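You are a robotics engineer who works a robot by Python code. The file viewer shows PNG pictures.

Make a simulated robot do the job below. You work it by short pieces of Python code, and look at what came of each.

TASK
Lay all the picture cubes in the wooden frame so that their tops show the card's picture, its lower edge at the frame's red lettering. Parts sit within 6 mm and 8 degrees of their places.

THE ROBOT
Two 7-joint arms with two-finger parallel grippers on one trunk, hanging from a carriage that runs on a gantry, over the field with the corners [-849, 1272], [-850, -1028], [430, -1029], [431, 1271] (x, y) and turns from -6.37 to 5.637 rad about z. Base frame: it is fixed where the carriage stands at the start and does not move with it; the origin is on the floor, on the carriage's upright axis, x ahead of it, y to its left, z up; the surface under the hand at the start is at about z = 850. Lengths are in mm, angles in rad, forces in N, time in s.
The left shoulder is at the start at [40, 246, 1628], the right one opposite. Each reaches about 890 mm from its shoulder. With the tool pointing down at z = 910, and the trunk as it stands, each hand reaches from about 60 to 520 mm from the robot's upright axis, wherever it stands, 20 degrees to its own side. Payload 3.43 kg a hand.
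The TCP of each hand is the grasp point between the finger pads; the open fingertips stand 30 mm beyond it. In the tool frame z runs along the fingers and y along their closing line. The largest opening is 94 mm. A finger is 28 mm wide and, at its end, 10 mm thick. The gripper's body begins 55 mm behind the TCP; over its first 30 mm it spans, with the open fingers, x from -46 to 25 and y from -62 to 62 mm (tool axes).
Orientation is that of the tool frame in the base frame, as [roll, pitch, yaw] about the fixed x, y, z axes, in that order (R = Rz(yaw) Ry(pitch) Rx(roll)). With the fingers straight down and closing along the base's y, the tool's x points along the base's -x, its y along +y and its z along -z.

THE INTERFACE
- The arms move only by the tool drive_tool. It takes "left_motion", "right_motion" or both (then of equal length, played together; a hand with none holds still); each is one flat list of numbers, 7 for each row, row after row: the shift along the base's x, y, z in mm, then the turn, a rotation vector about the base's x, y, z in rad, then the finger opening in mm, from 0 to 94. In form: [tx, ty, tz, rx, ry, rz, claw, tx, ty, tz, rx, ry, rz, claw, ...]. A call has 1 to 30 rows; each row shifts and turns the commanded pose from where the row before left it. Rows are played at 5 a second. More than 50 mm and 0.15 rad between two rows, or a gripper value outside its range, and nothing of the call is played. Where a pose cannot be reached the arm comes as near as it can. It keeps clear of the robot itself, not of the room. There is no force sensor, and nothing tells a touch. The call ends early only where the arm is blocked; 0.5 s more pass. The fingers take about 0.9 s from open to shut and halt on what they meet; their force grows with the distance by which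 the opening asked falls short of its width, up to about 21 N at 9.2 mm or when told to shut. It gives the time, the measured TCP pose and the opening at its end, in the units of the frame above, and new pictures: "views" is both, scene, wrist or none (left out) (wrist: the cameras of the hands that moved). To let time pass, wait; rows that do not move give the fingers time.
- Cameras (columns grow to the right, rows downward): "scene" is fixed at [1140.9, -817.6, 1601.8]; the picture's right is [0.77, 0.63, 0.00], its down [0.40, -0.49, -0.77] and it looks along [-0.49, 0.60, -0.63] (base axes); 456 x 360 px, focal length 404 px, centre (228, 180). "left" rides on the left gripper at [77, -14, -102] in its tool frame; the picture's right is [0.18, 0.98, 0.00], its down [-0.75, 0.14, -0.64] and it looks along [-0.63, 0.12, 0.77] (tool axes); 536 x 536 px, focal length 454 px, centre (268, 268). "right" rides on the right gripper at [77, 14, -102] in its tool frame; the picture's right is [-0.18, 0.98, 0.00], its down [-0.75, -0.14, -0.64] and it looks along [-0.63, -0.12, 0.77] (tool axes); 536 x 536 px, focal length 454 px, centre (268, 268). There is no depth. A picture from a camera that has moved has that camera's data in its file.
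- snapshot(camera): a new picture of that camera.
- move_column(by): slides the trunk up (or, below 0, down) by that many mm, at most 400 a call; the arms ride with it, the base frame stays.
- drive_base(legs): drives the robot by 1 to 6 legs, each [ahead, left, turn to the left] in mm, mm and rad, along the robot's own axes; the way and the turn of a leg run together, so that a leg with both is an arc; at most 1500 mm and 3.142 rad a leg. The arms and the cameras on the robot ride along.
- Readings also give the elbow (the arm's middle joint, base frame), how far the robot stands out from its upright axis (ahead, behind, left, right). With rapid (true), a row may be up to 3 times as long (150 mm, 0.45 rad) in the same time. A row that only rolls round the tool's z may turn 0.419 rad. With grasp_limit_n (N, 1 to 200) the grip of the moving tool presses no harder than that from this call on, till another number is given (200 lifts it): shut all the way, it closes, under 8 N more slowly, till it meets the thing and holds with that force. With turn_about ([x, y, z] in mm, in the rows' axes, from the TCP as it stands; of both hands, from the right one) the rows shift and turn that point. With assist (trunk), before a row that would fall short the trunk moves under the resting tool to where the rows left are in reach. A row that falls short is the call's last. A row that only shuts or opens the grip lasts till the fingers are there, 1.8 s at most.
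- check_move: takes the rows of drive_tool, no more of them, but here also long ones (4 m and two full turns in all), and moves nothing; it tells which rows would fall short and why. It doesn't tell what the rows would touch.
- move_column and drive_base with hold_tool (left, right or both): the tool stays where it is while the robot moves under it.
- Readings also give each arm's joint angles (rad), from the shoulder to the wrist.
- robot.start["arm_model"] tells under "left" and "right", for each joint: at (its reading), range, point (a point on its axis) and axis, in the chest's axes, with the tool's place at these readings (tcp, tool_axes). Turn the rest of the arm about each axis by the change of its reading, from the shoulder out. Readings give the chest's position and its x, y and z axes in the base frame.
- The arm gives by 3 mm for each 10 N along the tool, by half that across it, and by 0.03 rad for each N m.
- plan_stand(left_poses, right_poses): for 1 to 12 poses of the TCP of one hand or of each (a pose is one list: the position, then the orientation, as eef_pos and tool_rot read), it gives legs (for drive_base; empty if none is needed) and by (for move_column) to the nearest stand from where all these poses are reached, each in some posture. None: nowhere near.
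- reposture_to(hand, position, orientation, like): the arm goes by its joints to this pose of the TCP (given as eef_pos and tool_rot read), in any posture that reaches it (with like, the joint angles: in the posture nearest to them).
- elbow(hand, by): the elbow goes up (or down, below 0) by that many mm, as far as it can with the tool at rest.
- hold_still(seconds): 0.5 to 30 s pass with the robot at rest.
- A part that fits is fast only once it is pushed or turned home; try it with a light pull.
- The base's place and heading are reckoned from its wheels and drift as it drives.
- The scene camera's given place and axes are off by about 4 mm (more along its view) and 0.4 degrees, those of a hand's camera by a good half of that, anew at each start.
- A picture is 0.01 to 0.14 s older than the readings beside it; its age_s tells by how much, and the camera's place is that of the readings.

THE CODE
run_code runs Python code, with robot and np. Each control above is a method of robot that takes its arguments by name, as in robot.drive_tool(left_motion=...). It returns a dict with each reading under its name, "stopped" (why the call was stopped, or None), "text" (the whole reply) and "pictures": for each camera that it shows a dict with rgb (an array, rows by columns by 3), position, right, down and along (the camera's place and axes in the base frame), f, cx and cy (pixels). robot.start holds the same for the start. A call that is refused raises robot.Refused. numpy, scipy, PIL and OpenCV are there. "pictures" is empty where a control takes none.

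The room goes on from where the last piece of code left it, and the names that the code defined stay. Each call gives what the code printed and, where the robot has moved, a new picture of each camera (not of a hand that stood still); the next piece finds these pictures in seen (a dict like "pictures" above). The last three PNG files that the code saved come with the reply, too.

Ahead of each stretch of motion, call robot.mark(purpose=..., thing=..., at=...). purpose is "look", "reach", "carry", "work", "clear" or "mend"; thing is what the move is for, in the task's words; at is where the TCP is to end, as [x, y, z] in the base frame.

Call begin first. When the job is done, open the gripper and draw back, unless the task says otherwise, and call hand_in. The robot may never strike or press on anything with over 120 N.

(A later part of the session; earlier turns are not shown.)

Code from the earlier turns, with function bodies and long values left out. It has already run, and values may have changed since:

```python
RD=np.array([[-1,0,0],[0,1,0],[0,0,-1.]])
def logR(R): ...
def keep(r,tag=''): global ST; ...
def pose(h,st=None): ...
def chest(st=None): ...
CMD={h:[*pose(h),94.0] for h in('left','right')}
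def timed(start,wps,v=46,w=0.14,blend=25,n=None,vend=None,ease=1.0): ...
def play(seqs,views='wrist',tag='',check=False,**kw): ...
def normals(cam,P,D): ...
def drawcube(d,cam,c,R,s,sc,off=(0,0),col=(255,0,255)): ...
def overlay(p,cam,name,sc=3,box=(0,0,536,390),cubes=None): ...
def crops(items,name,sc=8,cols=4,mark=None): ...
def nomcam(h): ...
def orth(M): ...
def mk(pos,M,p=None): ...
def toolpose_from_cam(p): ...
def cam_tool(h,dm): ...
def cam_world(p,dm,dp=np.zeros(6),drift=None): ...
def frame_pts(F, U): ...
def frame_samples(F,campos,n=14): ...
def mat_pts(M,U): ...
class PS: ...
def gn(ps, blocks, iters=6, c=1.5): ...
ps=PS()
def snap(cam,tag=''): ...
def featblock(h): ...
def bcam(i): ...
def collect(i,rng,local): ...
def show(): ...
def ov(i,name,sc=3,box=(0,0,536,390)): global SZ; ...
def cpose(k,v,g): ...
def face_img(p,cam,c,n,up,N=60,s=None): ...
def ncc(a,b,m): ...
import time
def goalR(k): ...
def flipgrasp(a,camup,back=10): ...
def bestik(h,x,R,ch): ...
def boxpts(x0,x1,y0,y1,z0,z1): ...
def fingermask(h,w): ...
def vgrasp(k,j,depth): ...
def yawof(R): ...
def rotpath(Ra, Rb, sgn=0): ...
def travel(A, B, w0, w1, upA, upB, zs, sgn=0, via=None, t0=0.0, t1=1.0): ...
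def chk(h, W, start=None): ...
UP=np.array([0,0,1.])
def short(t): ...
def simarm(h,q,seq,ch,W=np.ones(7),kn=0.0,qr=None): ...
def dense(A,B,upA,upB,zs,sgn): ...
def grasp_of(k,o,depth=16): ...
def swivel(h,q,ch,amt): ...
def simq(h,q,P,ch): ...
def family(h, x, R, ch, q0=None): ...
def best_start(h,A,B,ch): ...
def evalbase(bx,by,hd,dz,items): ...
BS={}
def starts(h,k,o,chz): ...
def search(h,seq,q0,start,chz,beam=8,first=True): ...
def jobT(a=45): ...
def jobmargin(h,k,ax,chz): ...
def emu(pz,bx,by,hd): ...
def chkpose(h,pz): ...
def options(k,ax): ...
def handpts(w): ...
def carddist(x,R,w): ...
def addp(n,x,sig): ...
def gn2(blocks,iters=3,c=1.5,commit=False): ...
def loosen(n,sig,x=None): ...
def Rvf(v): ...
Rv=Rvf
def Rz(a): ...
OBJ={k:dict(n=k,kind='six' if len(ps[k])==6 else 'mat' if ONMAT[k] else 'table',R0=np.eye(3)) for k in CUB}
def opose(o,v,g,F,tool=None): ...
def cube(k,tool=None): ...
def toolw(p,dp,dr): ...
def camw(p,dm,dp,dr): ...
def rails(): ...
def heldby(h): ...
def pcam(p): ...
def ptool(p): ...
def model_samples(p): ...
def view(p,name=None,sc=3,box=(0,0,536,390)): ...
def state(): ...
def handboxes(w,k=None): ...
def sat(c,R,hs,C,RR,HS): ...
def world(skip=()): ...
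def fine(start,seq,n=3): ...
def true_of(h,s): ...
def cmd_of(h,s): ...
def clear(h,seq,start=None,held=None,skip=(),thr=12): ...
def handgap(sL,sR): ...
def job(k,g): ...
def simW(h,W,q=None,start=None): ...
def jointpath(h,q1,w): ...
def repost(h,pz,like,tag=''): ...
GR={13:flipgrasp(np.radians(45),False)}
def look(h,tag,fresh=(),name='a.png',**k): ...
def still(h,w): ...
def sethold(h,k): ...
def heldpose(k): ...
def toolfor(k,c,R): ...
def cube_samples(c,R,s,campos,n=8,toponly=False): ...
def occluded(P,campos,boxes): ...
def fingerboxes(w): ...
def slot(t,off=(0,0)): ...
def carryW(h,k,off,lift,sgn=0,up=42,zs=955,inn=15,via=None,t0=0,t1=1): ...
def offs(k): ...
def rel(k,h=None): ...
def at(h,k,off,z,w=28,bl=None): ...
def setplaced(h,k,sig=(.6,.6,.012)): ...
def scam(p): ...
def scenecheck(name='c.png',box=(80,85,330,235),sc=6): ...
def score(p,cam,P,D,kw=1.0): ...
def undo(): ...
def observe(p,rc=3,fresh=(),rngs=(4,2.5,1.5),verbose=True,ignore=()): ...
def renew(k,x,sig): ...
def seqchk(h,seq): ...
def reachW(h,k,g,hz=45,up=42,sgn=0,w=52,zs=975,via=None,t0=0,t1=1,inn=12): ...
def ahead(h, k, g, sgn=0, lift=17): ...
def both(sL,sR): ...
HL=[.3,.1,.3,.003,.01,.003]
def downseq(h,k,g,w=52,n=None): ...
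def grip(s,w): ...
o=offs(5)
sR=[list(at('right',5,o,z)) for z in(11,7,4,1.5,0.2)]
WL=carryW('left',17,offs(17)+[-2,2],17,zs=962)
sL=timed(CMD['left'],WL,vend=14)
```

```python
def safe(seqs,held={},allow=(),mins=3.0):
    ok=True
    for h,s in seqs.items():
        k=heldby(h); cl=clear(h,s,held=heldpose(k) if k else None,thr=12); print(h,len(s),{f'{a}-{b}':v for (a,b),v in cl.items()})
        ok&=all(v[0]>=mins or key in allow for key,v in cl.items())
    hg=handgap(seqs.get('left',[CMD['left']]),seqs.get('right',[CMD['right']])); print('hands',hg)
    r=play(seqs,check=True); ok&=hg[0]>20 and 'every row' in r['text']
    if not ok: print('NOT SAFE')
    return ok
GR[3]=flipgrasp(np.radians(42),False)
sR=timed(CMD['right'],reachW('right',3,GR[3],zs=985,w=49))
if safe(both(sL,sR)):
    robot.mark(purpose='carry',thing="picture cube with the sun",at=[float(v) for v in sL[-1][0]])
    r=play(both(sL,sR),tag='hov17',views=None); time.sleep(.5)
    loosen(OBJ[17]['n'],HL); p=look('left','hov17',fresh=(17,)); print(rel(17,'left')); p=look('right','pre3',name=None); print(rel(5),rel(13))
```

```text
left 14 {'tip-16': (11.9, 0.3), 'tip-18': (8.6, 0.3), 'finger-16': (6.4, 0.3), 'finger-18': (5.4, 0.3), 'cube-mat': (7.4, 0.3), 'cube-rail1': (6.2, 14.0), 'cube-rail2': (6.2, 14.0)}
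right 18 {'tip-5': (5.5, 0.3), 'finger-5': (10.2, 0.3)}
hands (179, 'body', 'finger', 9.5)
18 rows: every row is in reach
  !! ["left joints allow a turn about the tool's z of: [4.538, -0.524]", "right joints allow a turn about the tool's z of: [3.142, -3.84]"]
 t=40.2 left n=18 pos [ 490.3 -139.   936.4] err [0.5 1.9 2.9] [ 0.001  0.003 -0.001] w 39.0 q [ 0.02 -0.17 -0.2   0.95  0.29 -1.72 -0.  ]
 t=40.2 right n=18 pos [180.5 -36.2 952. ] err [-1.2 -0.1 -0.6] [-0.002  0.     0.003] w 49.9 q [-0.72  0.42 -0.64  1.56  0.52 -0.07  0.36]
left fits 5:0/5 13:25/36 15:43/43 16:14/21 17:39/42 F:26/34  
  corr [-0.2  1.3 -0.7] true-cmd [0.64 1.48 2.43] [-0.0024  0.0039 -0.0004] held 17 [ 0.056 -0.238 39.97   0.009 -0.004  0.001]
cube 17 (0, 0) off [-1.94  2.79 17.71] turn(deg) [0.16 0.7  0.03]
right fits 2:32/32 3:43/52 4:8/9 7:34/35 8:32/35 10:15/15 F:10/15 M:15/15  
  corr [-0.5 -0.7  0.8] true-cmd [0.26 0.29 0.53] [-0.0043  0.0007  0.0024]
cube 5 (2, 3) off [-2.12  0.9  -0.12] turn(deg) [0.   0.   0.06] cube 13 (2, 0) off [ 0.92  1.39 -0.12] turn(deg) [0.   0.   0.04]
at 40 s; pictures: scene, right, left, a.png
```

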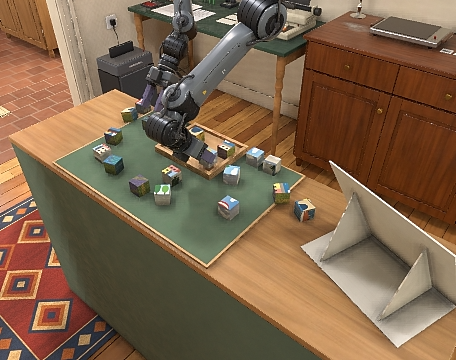

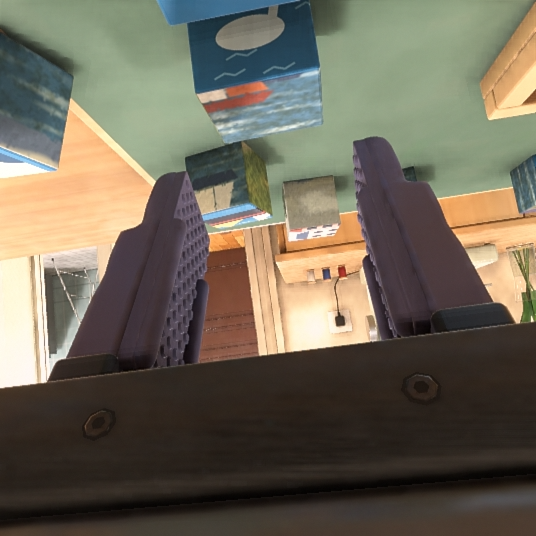

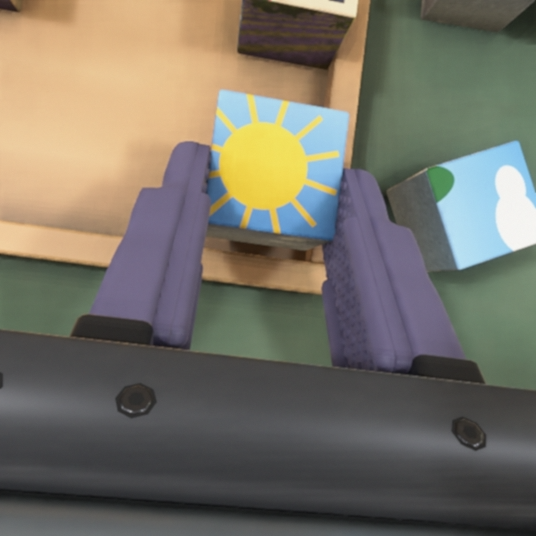

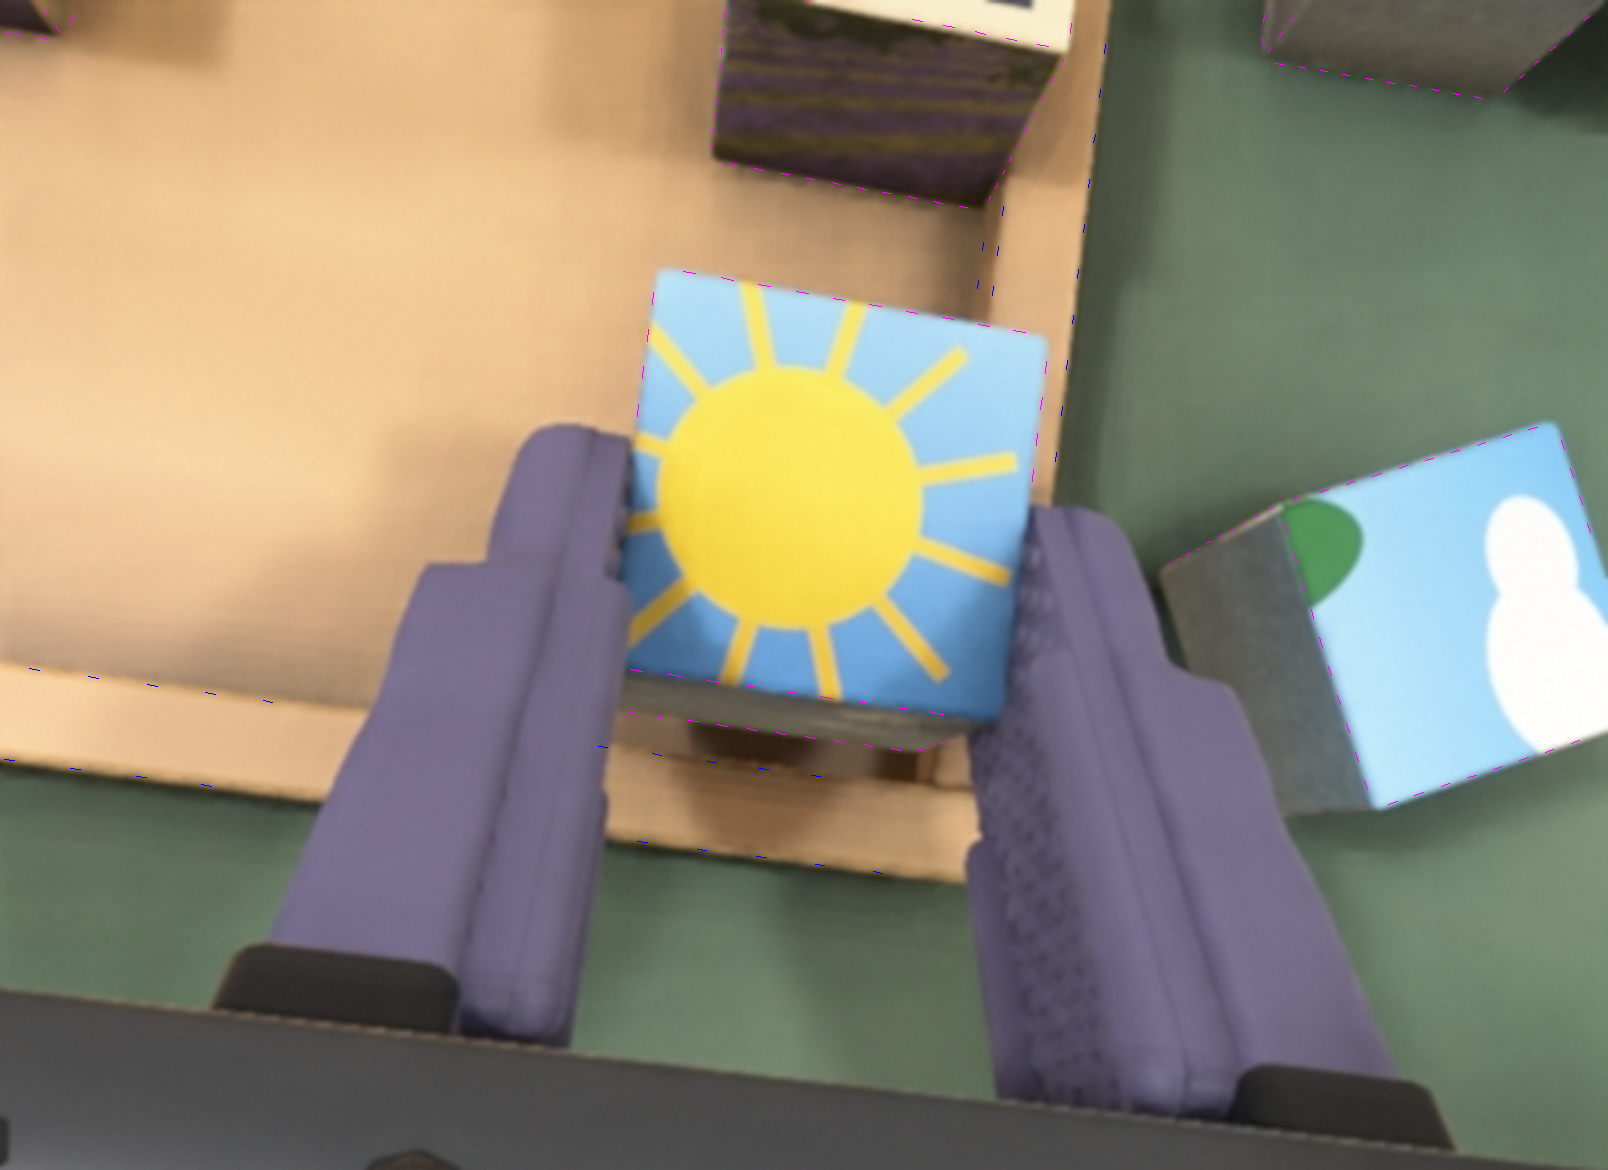

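```python
def ins(h,k,keys): return [list(at(h,k,np.array(o,float),z)) for o,z in keys]
o=offs(17); sL=ins('left',17,[(o+[-2,2.4],12.5),(o+[-1.6,1.6],7.5),(o+[-.6,.6],3.5),(o+[.3,-.3],1),(o+[.4,-.4],0)])
sR=downseq('right',3,GR[3],w=49)
if safe(both(sL+[grip(sL,52)],sR),allow=[('cube','rail1'),('cube','rail2'),('cube','floor')]):
    robot.mark(purpose='carry',thing="picture cube with the sun",at=[float(v) for v in sL[-1][0]])
    r=play(both(sL+[grip(sL,52)],sR+[grip(sR,28)]),tag='rel17',views=None); time.sleep(.5)
    setplaced('left',17,(1,1,.015)); sethold('right',3)
    p=look('left','rel17',fresh=(17,)); print(rel(17)); p=look('right','grip3',fresh=(3,),name=None); state()
```

```text
left 6 {'cube-rail1': (0.3, 5.0), 'cube-rail2': (0.3, 4.7), 'cube-floor': (0.1, 5.0), 'tip-rail2': (6.7, 6.0), 'tip-rail1': (7.0, 5.0), 'cube-mat': (10.4, 5.0)}
right 5 {'tip-3': (4.6, 2.0), 'finger-6': (3.9, 5.0), 'finger-3': (4.6, 5.0), 'finger-4': (6.0, 5.0), 'tip-6': (9.3, 5.0)}
hands (213, 'body', 'body', 1.0)
6 rows: every row is in reach
  !! ["left joints allow a turn about the tool's z of: [4.189, 0.0]", "right joints allow a turn about the tool's z of: [2.793, -4.363]"]
 t=42.3 left n=6 pos [ 494.1 -144.5  918.5] err [1.7 0.1 2.6] [-0.003  0.     0.001] w 52.0 q [ 0.08 -0.18 -0.17  0.82  0.28 -1.64  0.01]
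 t=42.3 right n=6 pos [181.2 -36.3 908.8] err [-0.6  0.1  1.3] [-0.    -0.001  0.006] w 38.9 q [-0.63  0.35 -0.64  1.35  0.49  0.02  0.39]
left fits 13:15/16 15:35/36 17:54/60 F:33/37  
  corr [0.8 1.2 0.9] true-cmd [1.21 0.9  1.29] [-0.0071 -0.0002 -0.0011]
cube 17 (0, 0) off [ 1.02 -0.35 -0.12] turn(deg) [0.   0.   0.04]
right fits 2:24/24 3:23/23 4:33/37 6:20/25 7:16/18 8:22/24 10:8/9 M:7/7  
  corr [-0.9 -0.5  0.5] true-cmd [0.03 1.16 1.35] [0.0029 0.0008 0.0045] held 3 [ 0.39  -0.002 40.385  0.002  0.007  0.002]
right [-1.3495, -2.1936, 3.2522, -0.0001, 0.0011, 0.0053]
left [-2.7908, -0.4565, 5.5161, -0.0029, 0.0017, 0.0051]
drift2 [-0.3242, 0.4408, -0.0004]
g [39.768, 858.189, 849.848]
F [410.339, -53.667, -0.002, 206.504, 165.503, 11.52, 879.405, 868.49]
at 42 s; pictures: scene, right, left, a.png
```

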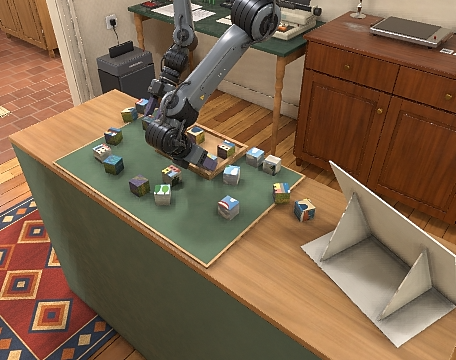

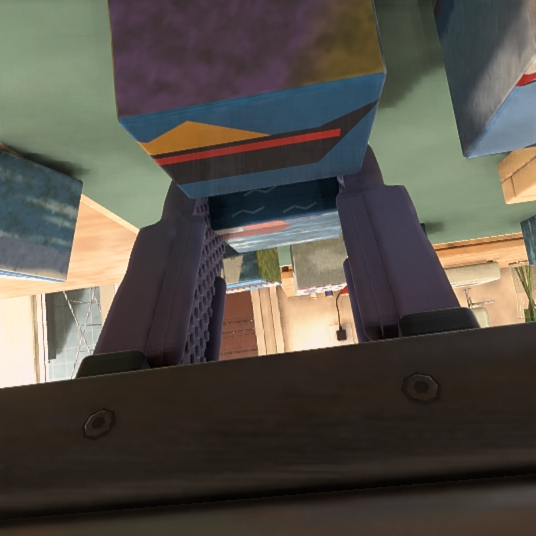

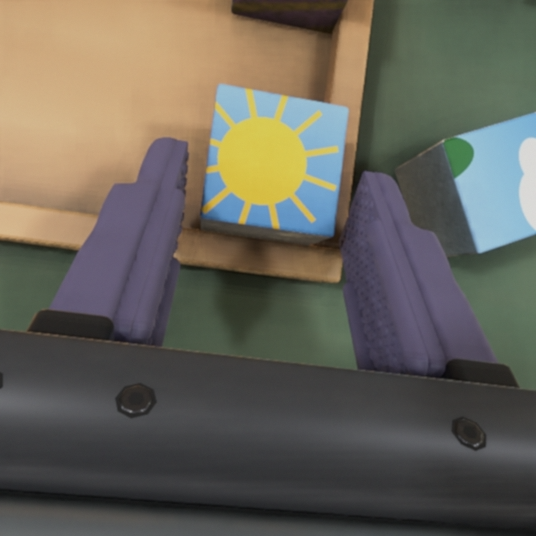

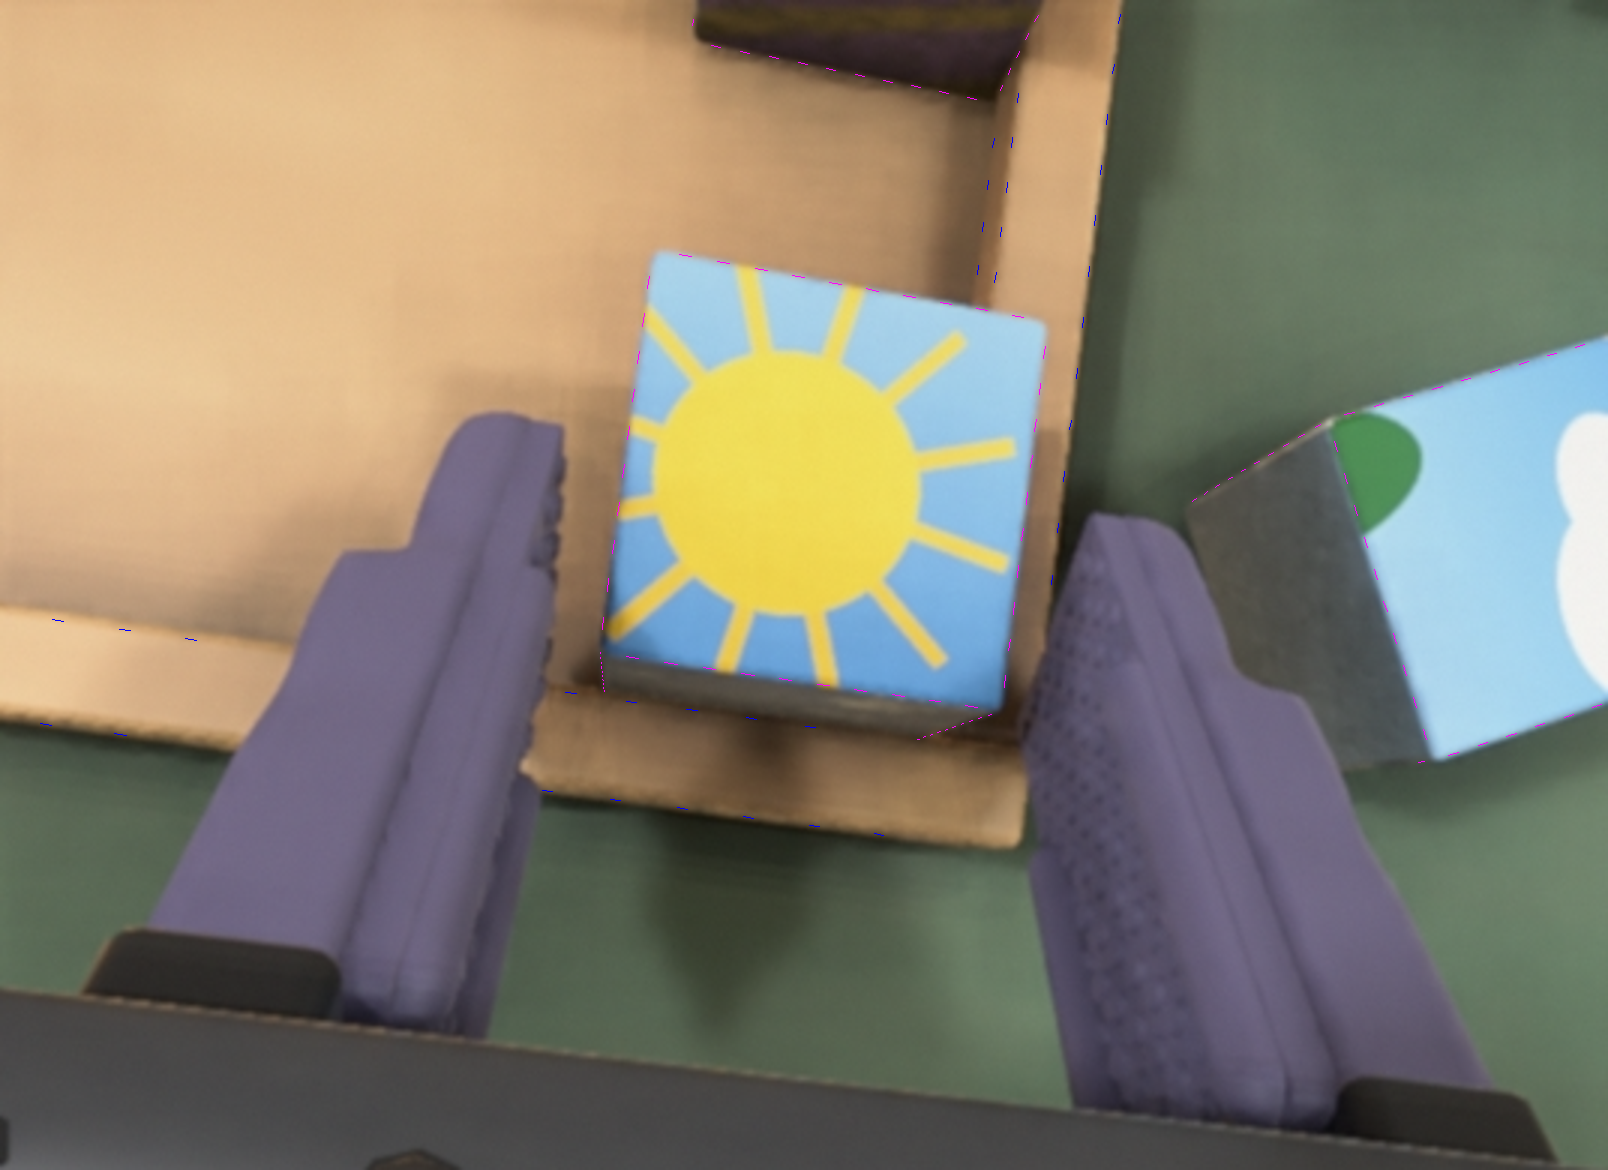

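```python
for a in(45,48):
    g=flipgrasp(np.radians(a),False); W=reachW('left',10,g,zs=985); Wa=W+ahead('left',10,g)
    print(a,simW('left',W),simW('left',Wa),seqchk('left',timed(CMD['left'],Wa)))
    A,B=job(10,g); print(clear('left',[cmd_of('left',(A[0],A[1],52))],start=cmd_of('left',(A[0]+[0,0,45],A[1],52)),thr=15),clear('left',[cmd_of('left',(B[0],B[1],52))],start=cmd_of('left',(B[0]+[0,0,45],B[1],52)),thr=15))
GR[10]=flipgrasp(np.radians(46),False)
sL=timed(CMD['left'],reachW('left',10,GR[10],zs=985))
WR=carryW('right',3,offs(3)+[0,7],17,sgn=1,zs=962,inn=30); sR=timed(CMD['right'],WR,vend=12); print(simW('right',WR))
safe(both(sL,sR))
```

```text
45 (array([-0.12, -0.03, -0.83,  1.1 ,  0.68, -0.34,  0.34]), array([0.94, 0.23, 1.74, 0.84, 0.78, 0.22, 2.66]), 181) (array([-0.24, -0.15, -0.25,  1.11,  0.35, -1.66, -0.02]), array([0.78, 0.23, 1.74, 0.8 , 0.78, 0.22, 2.56]), 181) every row is in reach
{('tip', 10): (6.1, 0.7), ('tip', 12): (11.4, 0.3), ('finger', 10): (6.1, 1.0), ('finger', 12): (7.0, 1.0)} {('tip', 13): (5.3, 1.0), ('finger', 13): (5.3, 1.0), ('tip', 'rail1'): (6.0, 1.0), ('motor', 17): (14.9, 1.0)}
48 (array([-0.12, -0.04, -0.84,  1.06,  0.71, -0.26,  0.36]), array([0.93, 0.23, 1.73, 0.83, 0.76, 0.22, 2.65]), 181) (array([-0.28, -0.14, -0.27,  1.17,  0.36, -1.63, -0.02]), array([0.76, 0.23, 1.73, 0.72, 0.76, 0.22, 2.54]), 181) every row is in reach
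{('tip', 10): (6.1, 0.7), ('tip', 12): (11.4, 0.3), ('finger', 10): (6.1, 1.0), ('finger', 11): (13.4, 1.0), ('finger', 12): (7.1, 1.0), ('cam', 'rail2'): (10.2, 1.0)} {('tip', 13): (5.3, 1.0), ('finger', 13): (5.3, 1.0), ('tip', 'rail1'): (6.9, 1.0)}
(array([-0.43,  0.02, -1.39,  0.85,  1.21, -0.09, -2.44]), array([0.44, 0.42, 1.15, 0.81, 0.22, 1.86, 0.5 ]), 221)
left 13 {'tip-17': (5.3, 1.0), 'finger-17': (9.4, 0.3)}
right 26 {'finger-4': (11.0, 0.3), 'finger-6': (8.7, 0.3), 'cube-mat': (7.4, 0.3), 'cube-5': (6.9, 24.0), 'cube-rail3': (6.2, 26.0)}
hands (67, 'cam', 'cube', 20.0)
26 rows: every row is in reach
at 42 s; pictures: scene
```

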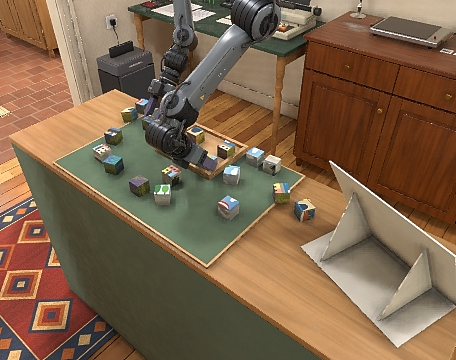

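```python
robot.mark(purpose='carry',thing="picture cube with the swan",at=[float(v) for v in sR[-1][0]])
r=play(both(sL,sR),tag='hov3',views=None); time.sleep(.5)
loosen(OBJ[3]['n'],HL); loosen(OBJ[5]['n'],[1,.3,.005]); p=look('right','hov3',fresh=(3,5)); print(rel(3,'right'),rel(5)); p=look('left','pre10c',fresh=(10,),name='b.png'); print(cube(10)[0])
```

```text
!! ["left joints allow a turn about the tool's z of: [5.934, -0.873]", "right joints allow a turn about the tool's z of: [2.793, -1.047]"]
 t=47.9 left n=26 pos [ 409.1 -277.1  953. ] err [3.  0.4 3.4] [-0.    -0.002 -0.   ] w 52.0 q [-0.12 -0.02 -0.84  1.12  0.7  -0.32  0.34]
 t=47.9 right n=26 pos [369.1  43.9 931.6] err [ 0.7 -0.6  0.5] [ 0.003 -0.003  0.001] w 38.9 q [-0.43  0.02 -1.39  0.85  1.2  -0.09 -2.44]
right fits 3:40/43 5:23/23 6:8/8 13:29/31 17:4/5 F:70/73 M:7/7  
  corr [ 0.4 -0.7  0.3] true-cmd [0.58 0.29 0.05] [ 0.0031 -0.0002 -0.0014] held 3 [ 0.308 -0.037 40.779  0.     0.005 -0.001]
cube 3 (3, 3) off [-0.7   6.4  15.42] turn(deg) [ 0.11  0.1  -0.3 ] cube 5 (2, 3) off [-2.9   1.21 -0.13] turn(deg) [0.   0.   0.06]
left fits 10:51/52 12:30/32 M:11/11  
  corr [0.3 0.  0.4] true-cmd [2.19 2.17 4.45] [-0.001  -0.0027  0.0015]
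[ 406.37765748 -305.91195785  877.99893831]
at 48 s; pictures: scene, right, left, a.png, b.png
```

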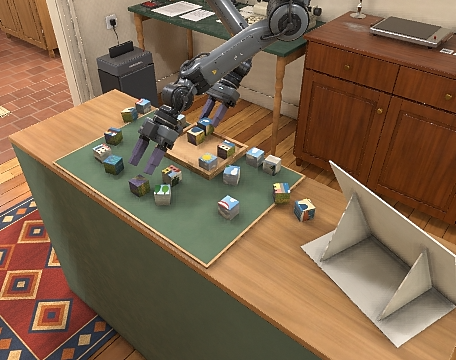

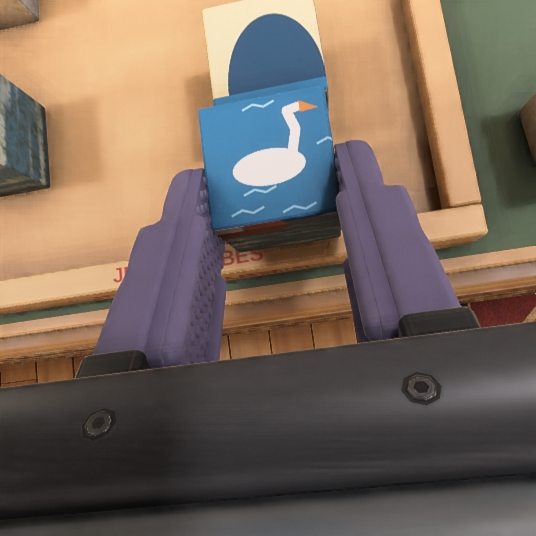

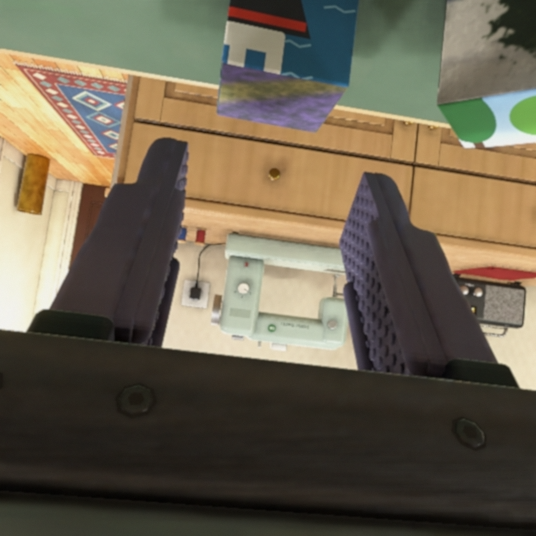

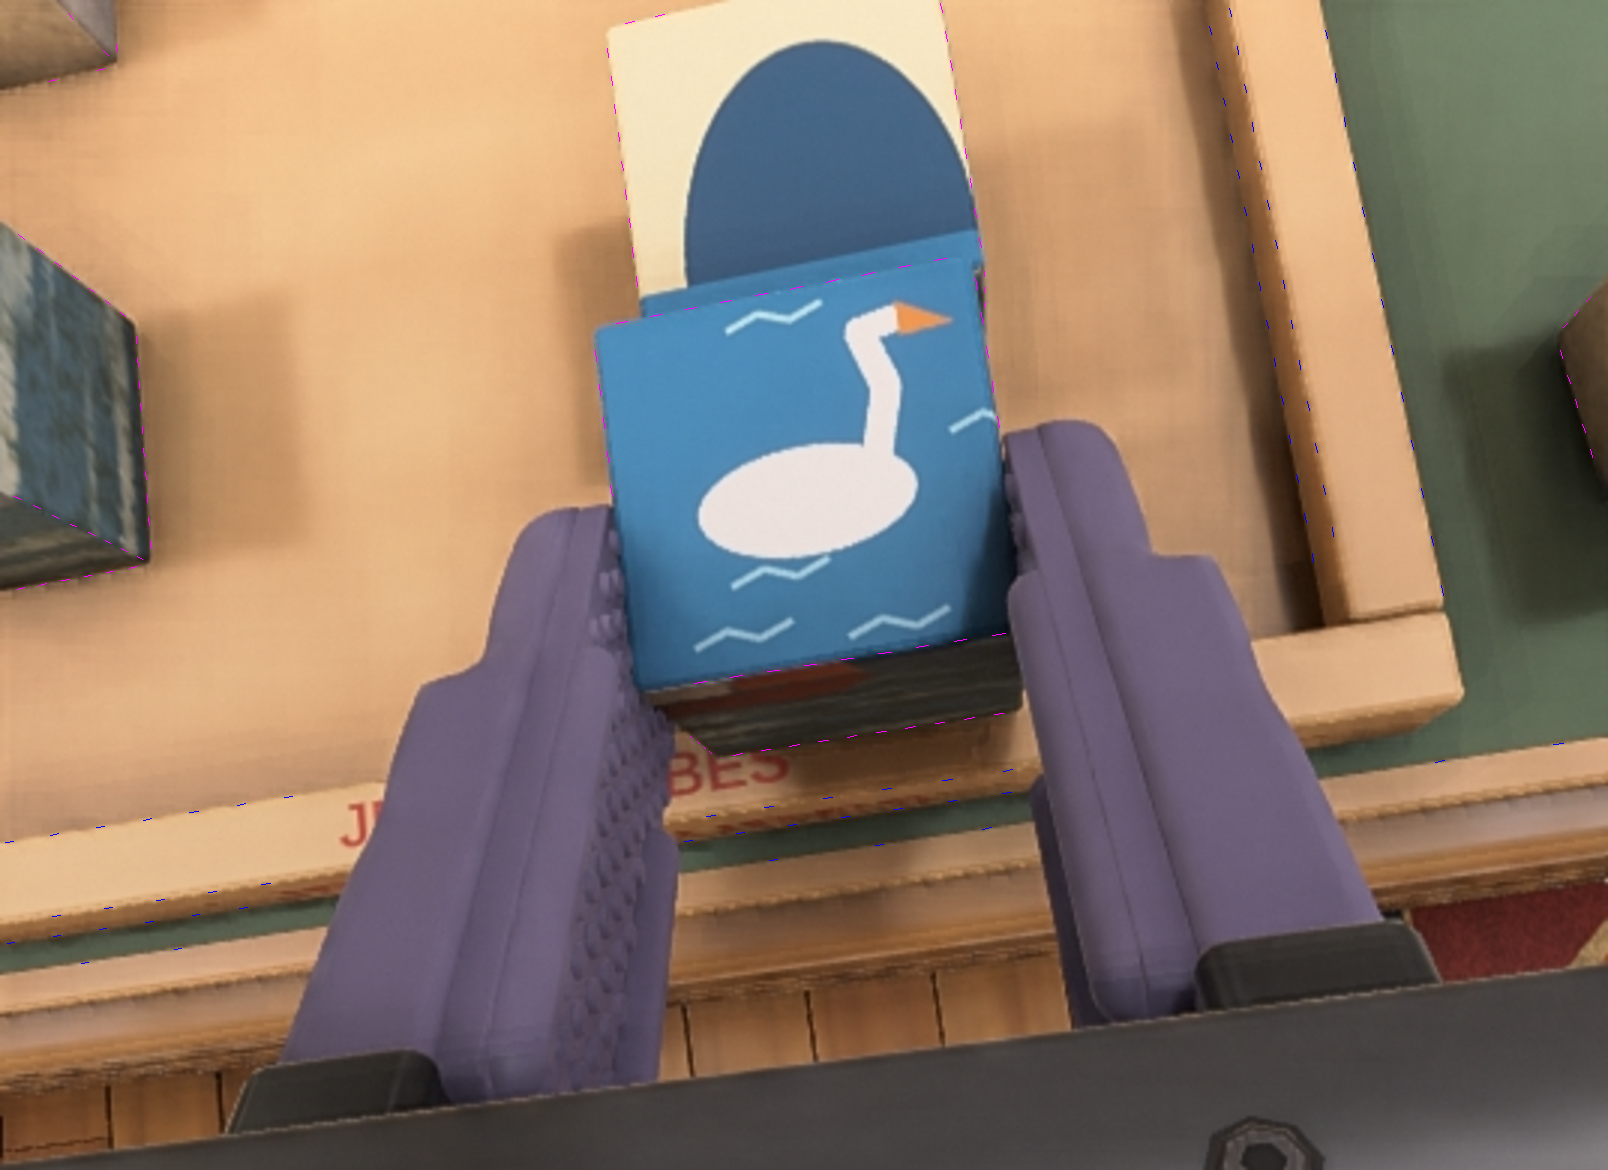

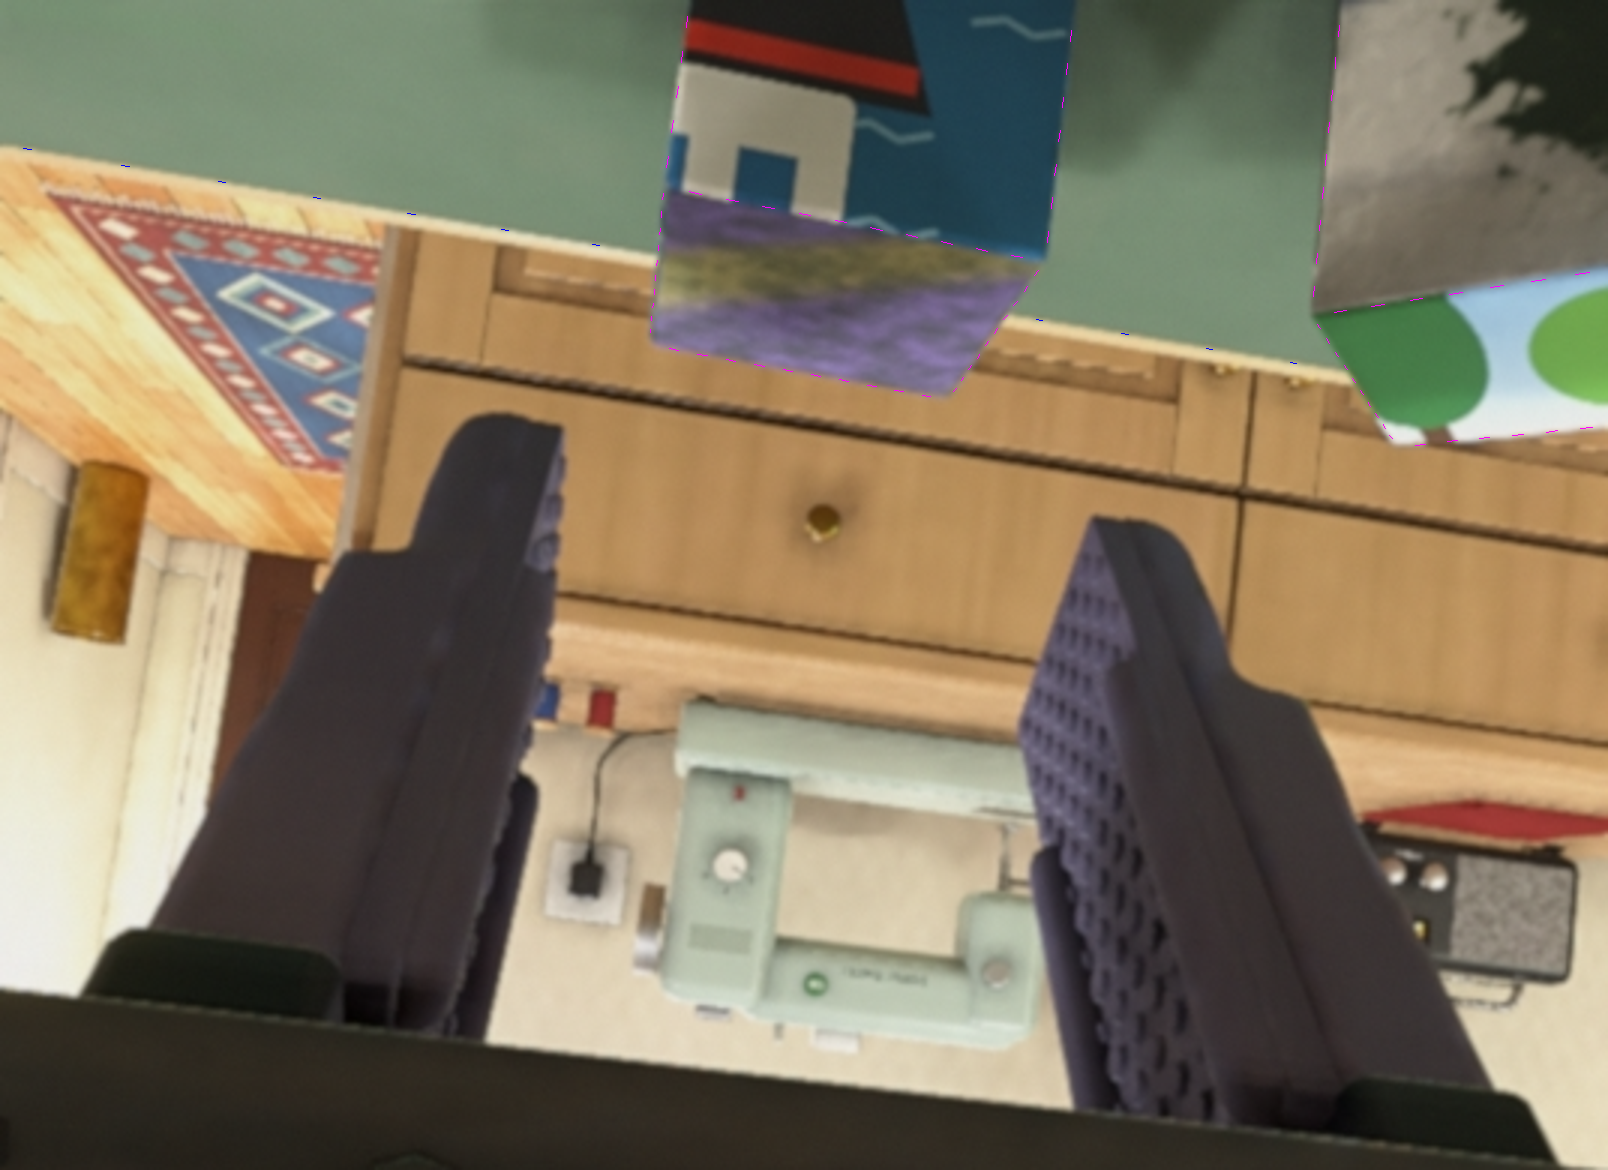

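```python
ox=-1.0
sR=ins('right',3,[((ox,2.6),15.5),((ox,-.2),15),((ox,-.5),12.5),((ox,-.5),8),((ox,-.1),4),((ox,.4),1),((ox,.5),0)])
sL=downseq('left',10,GR[10],w=52)
if safe(both(sL,sR),allow=[('cube','rail3'),('cube',5),('cube','floor')]):
    robot.mark(purpose='carry',thing="picture cube with the swan",at=[float(v) for v in sR[-1][0]])
    r=play(both(sL+[grip(sL,28)],sR),tag='set3',views=None); time.sleep(.5)
    sethold('left',10); loosen(OBJ[3]['n'],HL); loosen(OBJ[5]['n'],[.3,1,.01])
    p=look('right','set3',fresh=(3,)); print(rel(3,'right'),rel(5)); p=look('left','grip10',fresh=(10,),name=None)
```

```text
left 5 {'tip-10': (6.0, 1.7), 'tip-12': (11.1, 1.7), 'finger-10': (6.1, 4.3), 'finger-12': (5.8, 5.0)}
right 7 {'cube-5': (-0.5, 3.0), 'cube-rail3': (0.9, 7.0), 'cube-floor': (0.1, 7.0), 'tip-rail3': (6.1, 7.0), 'cube-mat': (10.4, 7.0)}
hands (78, 'wrist', 'cam', 1.5)
7 rows: every row is in reach
  !! ["left joints allow a turn about the tool's z of: [5.585, -0.349]", "right joints allow a turn about the tool's z of: [2.443, -1.222]"]
 t=49.7 left n=7 pos [ 407.1 -278.1  903.3] err [1.5 1.2 2. ] [-0.004 -0.    -0.001] w 39.0 q [-0.04 -0.11 -0.8   0.79  0.63 -0.14  0.45]
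 t=49.7 right n=7 pos [368.3  39.2 914.6] err [ 0.4  0.6 -1. ] [ 0.001 -0.001 -0.001] w 38.9 q [-0.41 -0.02 -1.37  0.74  1.17 -0.06 -2.38]
right fits 3:31/32 5:27/27 13:19/20 F:70/72 M:7/7  
  corr [-0.5 -0.1  1.1] true-cmd [-0.59  0.47  0.24] [ 0.0018 -0.0006 -0.0017] held 3 [ 0.433 -0.032 40.833 -0.001  0.008 -0.   ]
cube 3 (3, 3) off [-2.18  0.5   0.36] turn(deg) [-0.25  0.05 -0.1 ] cube 5 (2, 3) off [-2.93  0.6  -0.13] turn(deg) [ 0.    0.   -0.28]
left fits 10:31/42 11:22/24 12:16/19  
  corr [ 0.2 -0.3 -0.8] true-cmd [1.07 1.6  3.87] [-0.0017  0.0033 -0.0036] held 10 [-0.165 -0.032 39.171  0.001  0.002  0.006]
at 50 s; pictures: scene, right, left, a.png
```

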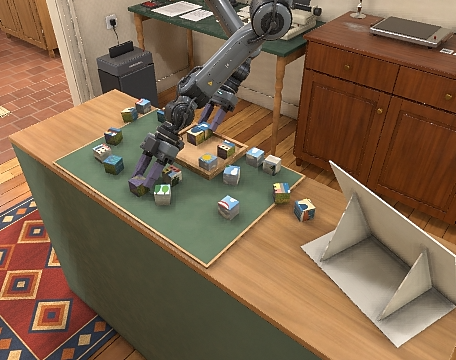

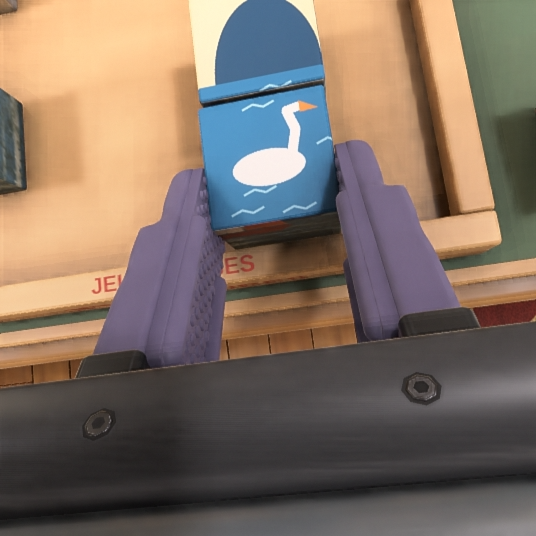

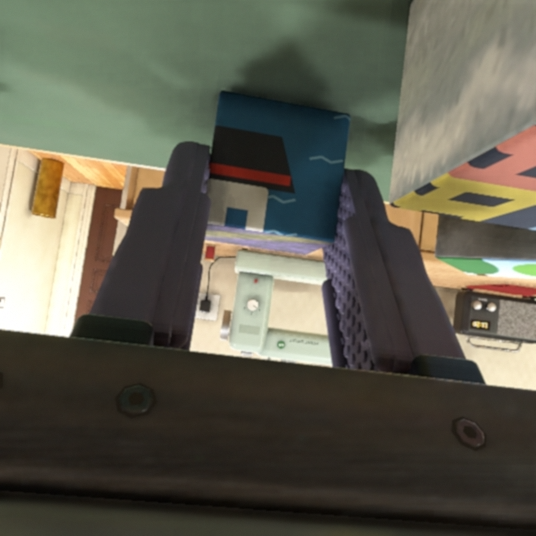

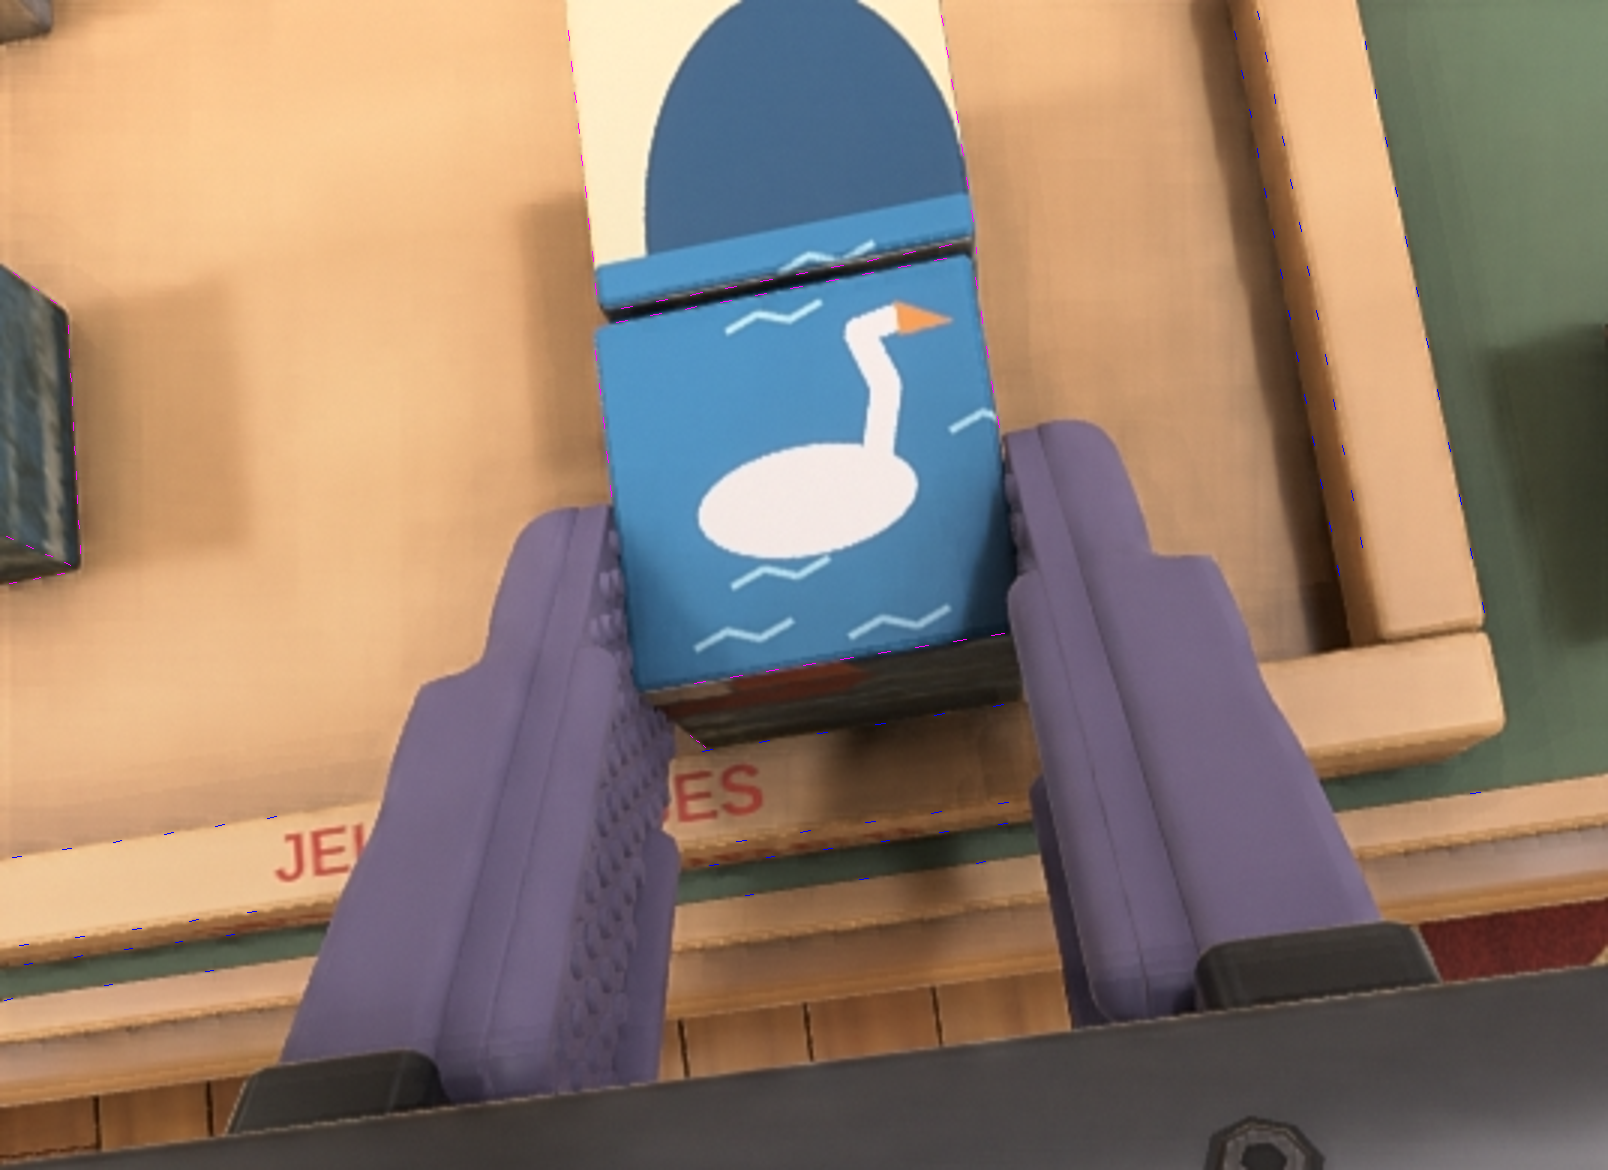

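```python
def options(k,ax):
    G=goalR(k); return [('v',j) for j in range(4) if ax is None or abs((G@Rz(j*np.pi/2)@RD)['xy'.index(ax),1])>0.9]
BS.clear(); ch=chest(); SZ=40
seqR=[(8,'x'),(6,'y'),(1,'y'),(2,'y'),(4,'y'),(7,'y'),(9,None)]
s=search('right',seqR,ST['right_joint angles'],pose('right'),ch,beam=10,first=False)
for j in(0,2):
    g=vgrasp(8,j,15)
    for s1 in(1,-1):
        W=reachW('right',8,g,sgn=s1,zs=1000,hz=35); Wa=W+ahead('right',8,g,lift=45)
        print(j,s1,len(timed(CMD['right'],W)),simW('right',Wa),seqchk('right',timed(CMD['right'],W)))
```

```text
(8, ('v', 0), 'joints', [0.02, 0.07, -0.28, 1.11, -0.16, -1.11, -1.12], 94, 90, 7, 12, 0.15)
    (6, ('v', 1), 'rows', 4, 86, 180, 6, 11, 0.24, 0.38)
    (1, ('v', 0), 'rows', -173, 173, 180, 22, 22, 0.46, 0.51)
    (2, ('v', 1), 'rows', -64, 64, 180, 9, 9, 0.54, 0.45)
    (4, ('v', 2), 'rows', 1, -181, 0, 4, 23, 0.26, 0.29)
    (7, ('v', 0), 'rows', 16, -16, 0, 8, 8, 0.51, 0.28)
    (9, ('v', 0), 'rows', 16, 74, 90, 8, 10, 0.3, 0.34)
0 1 36 (array([-0.3 , -0.4 , -0.61,  0.95,  0.79, -0.77,  3.  ]), array([0., 0., 0., 0., 0., 0., 0.]), 94) right hand short: row 6, 7, 8, 9, 10, 11, 19, 20, 21, 22, 23, 24, 25, 26, 27, 28, 29, 30 (row 6: joint 5, 7 at its end (1 is at the shoulder); short by 21.0 mm and 0.279 rad; another posture of the arm reaches the last pose)
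0 -1 15 (array([ 0.04, -0.06, -1.26,  1.07, -0.05, -1.14, -1.89]), array([0.72, 0.34, 1.15, 0.78, 0.24, 0.65, 0.47]), 194) every row is in reach
2 1 15 (array([ 0.78, -0.4 , -2.57,  0.97, -0.73, -0.28, -3.  ]), array([0.72, 0.  , 0.  , 0.77, 0.24, 0.94, 0.  ]), 95) every row is in reach
2 -1 37 (array([-0.28, -0.39, -0.71,  0.95,  0.75, -0.84,  0.01]), array([0.57, 0.  , 1.15, 0.78, 0.24, 0.93, 0.51]), 98) every row is in reach
at 50 s; pictures: scene
```

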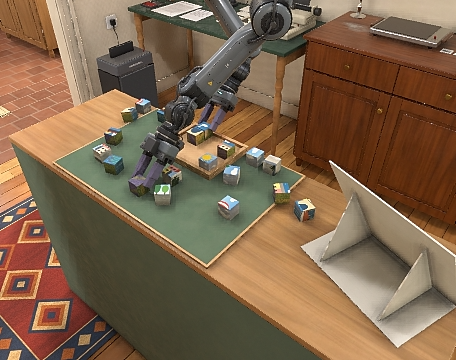

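```python
GR[8]=vgrasp(8,0,15)
fin=list(at('right',3,np.array([-.8,.6]),0.2)); rel_=[fin,[fin[0],fin[1],52]]
keepcmd=CMD['right']; CMD['right']=rel_[-1]; tR=timed(CMD['right'],reachW('right',8,GR[8],sgn=-1,zs=1000,hz=40)); CMD['right']=keepcmd
WL=carryW('left',10,offs(10)+[-2,7],17,zs=968,inn=30,via=[[480,-200,972]]); tL=timed(CMD['left'],WL,vend=12)
sL=[list(CMD['left'])]*2+tL; sR=rel_+tR
if safe(both(sL,sR),allow=[('cube','floor'),('cube',5),('cube','rail3'),('cube','mat'),('cube',12),('cube',11)]): print('ok')
```

```text
left 17 {'finger-12': (11.6, 0.3), 'cube-mat': (0.1, 0.3), 'cube-table': (8.5, 2.0), 'cube-13': (4.9, 15.0), 'tip-13': (3.6, 17.0), 'cube-rail1': (6.2, 17.0), 'cube-rail3': (6.2, 17.0), 'finger-13': (7.6, 17.0)}
right 17 {'tip-rail3': (6.1, 0.3), 'cube-5': (-4.0, 3.3), 'cube-rail3': (0.8, 1.0), 'cube-floor': (0.3, 0.7), 'cube-mat': (10.6, 0.3), 'cube-8': (-13.8, 17.0)}
hands (65, 'cam', 'finger', 6.0)
17 rows: every row is in reach
NOT SAFE
at 50 s; pictures: scene
```

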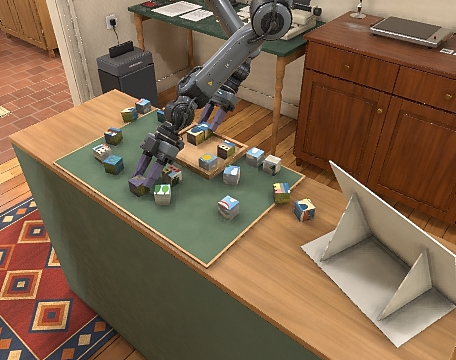

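```python
def carryto(h,k,c1,G,sgn=0,up=42,zs=955,inn=15,via=None,t0=0,t1=1):
    t,Rh=heldpose(k); x0,R0=true_of(h,CMD[h])[:2]
    W=travel((x0+R0@t,R0),(np.array(c1,float),G@Rh.T),28,28,up*UP,inn*UP,zs,sgn,via,t0,t1)
    return [(*cmd_of(h,(w[0]-w[1]@t,w[1]))[:2],*w[2:]) for w in W]
zc=ps['F'][7]+20
for xy in((420,-75),(424,-68),(429,-2)):
  for yaw in(0,-0.25):
    W=carryto('left',10,[*xy,zc+1],Rz(yaw)@goalR(10),zs=962,inn=35); s=timed(CMD['left'],W,vend=6)
    print(xy,yaw,len(s),simW('left',W),seqchk('left',s),{k:v for k,v in clear('left',s+[grip(s,50)],held=heldpose(10),thr=10).items()})
```

```text
(420, -75) 0 16 (array([ 0.08, -0.29, -0.21,  0.7 ,  0.35, -1.57,  0.06]), array([0.94, 0.11, 1.74, 0.66, 0.82, 0.28, 2.57]), 141) every row is in reach {('cube', 'mat'): (7.6, 0.3), ('cube', 'floor'): (1.1, 16.0), ('finger', 17): (9.3, 17.0)}
(420, -75) -0.25 16 (array([ 0.18, -0.33, -0.37,  0.51,  0.43, -1.54, -0.09]), array([0.98, 0.07, 1.74, 0.47, 0.72, 0.26, 2.57]), 126) left hand short: row 12, 13, 14, 15 (row 12: the arm would meet the robot's body; short by 9.0 mm and 0.07 rad; the last pose is in reach with the trunk moved by -100.0 mm) {('cube', 'mat'): (7.6, 0.3), ('cube', 'floor'): (1.1, 16.0), ('tip', 5): (9.7, 17.0)}
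(424, -68) 0 16 (array([ 0.05, -0.29, -0.22,  0.74,  0.36, -1.58,  0.05]), array([0.93, 0.12, 1.74, 0.71, 0.82, 0.28, 2.57]), 144) every row is in reach {('cube', 'mat'): (7.6, 0.3), ('cube', 'floor'): (1.1, 16.0), ('finger', 17): (5.3, 17.0)}
(424, -68) -0.25 16 (array([ 0.14, -0.31, -0.39,  0.56,  0.45, -1.56, -0.11]), array([0.98, 0.09, 1.74, 0.53, 0.72, 0.25, 2.57]), 130) left hand short: row 12, 13, 14, 15 (row 12: the arm would meet the robot's body; short by 6.0 mm and 0.035 rad; the last pose is in reach with the trunk moved by -100.0 mm) {('cube', 'mat'): (7.6, 0.3), ('tip', 5): (3.5, 17.0), ('cube', 'floor'): (1.1, 16.0)}
(429, -2) 0 16 (array([-0.15, -0.25, -0.31,  0.95,  0.43, -1.59,  0.01]), array([0.86, 0.15, 1.74, 0.81, 0.81, 0.29, 2.57]), 152) every row is in reach {('cube', 'mat'): (7.6, 0.3), ('finger', 5): (-1.3, 17.0), ('finger', 13): (0.3, 17.0), ('cube', 'floor'): (1.1, 16.0), ('tip', 5): (5.6, 17.0), ('tip', 13): (7.3, 17.0)}
(429, -2) -0.25 16 (array([-0.07, -0.26, -0.5 ,  0.8 ,  0.59, -1.59, -0.19]), array([0.94, 0.14, 1.71, 0.76, 0.63, 0.25, 2.57]), 143) left hand short: row 14 (row 14: the arm would meet the robot's body; short by 7.0 mm and 0.0 rad; another posture of the arm reaches the last pose) {('cube', 'mat'): (7.7, 0.3), ('tip', 5): (-2.4, 17.0), ('finger', 5): (-8.5, 17.0), ('cube', 'rail3'): (7.1, 14.0), ('cube', 'floor'): (1.1, 16.0), ('tip', 13): (8.5, 17.0), ('finger', 13): (7.8, 17.0)}
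at 50 s; pictures: scene
```

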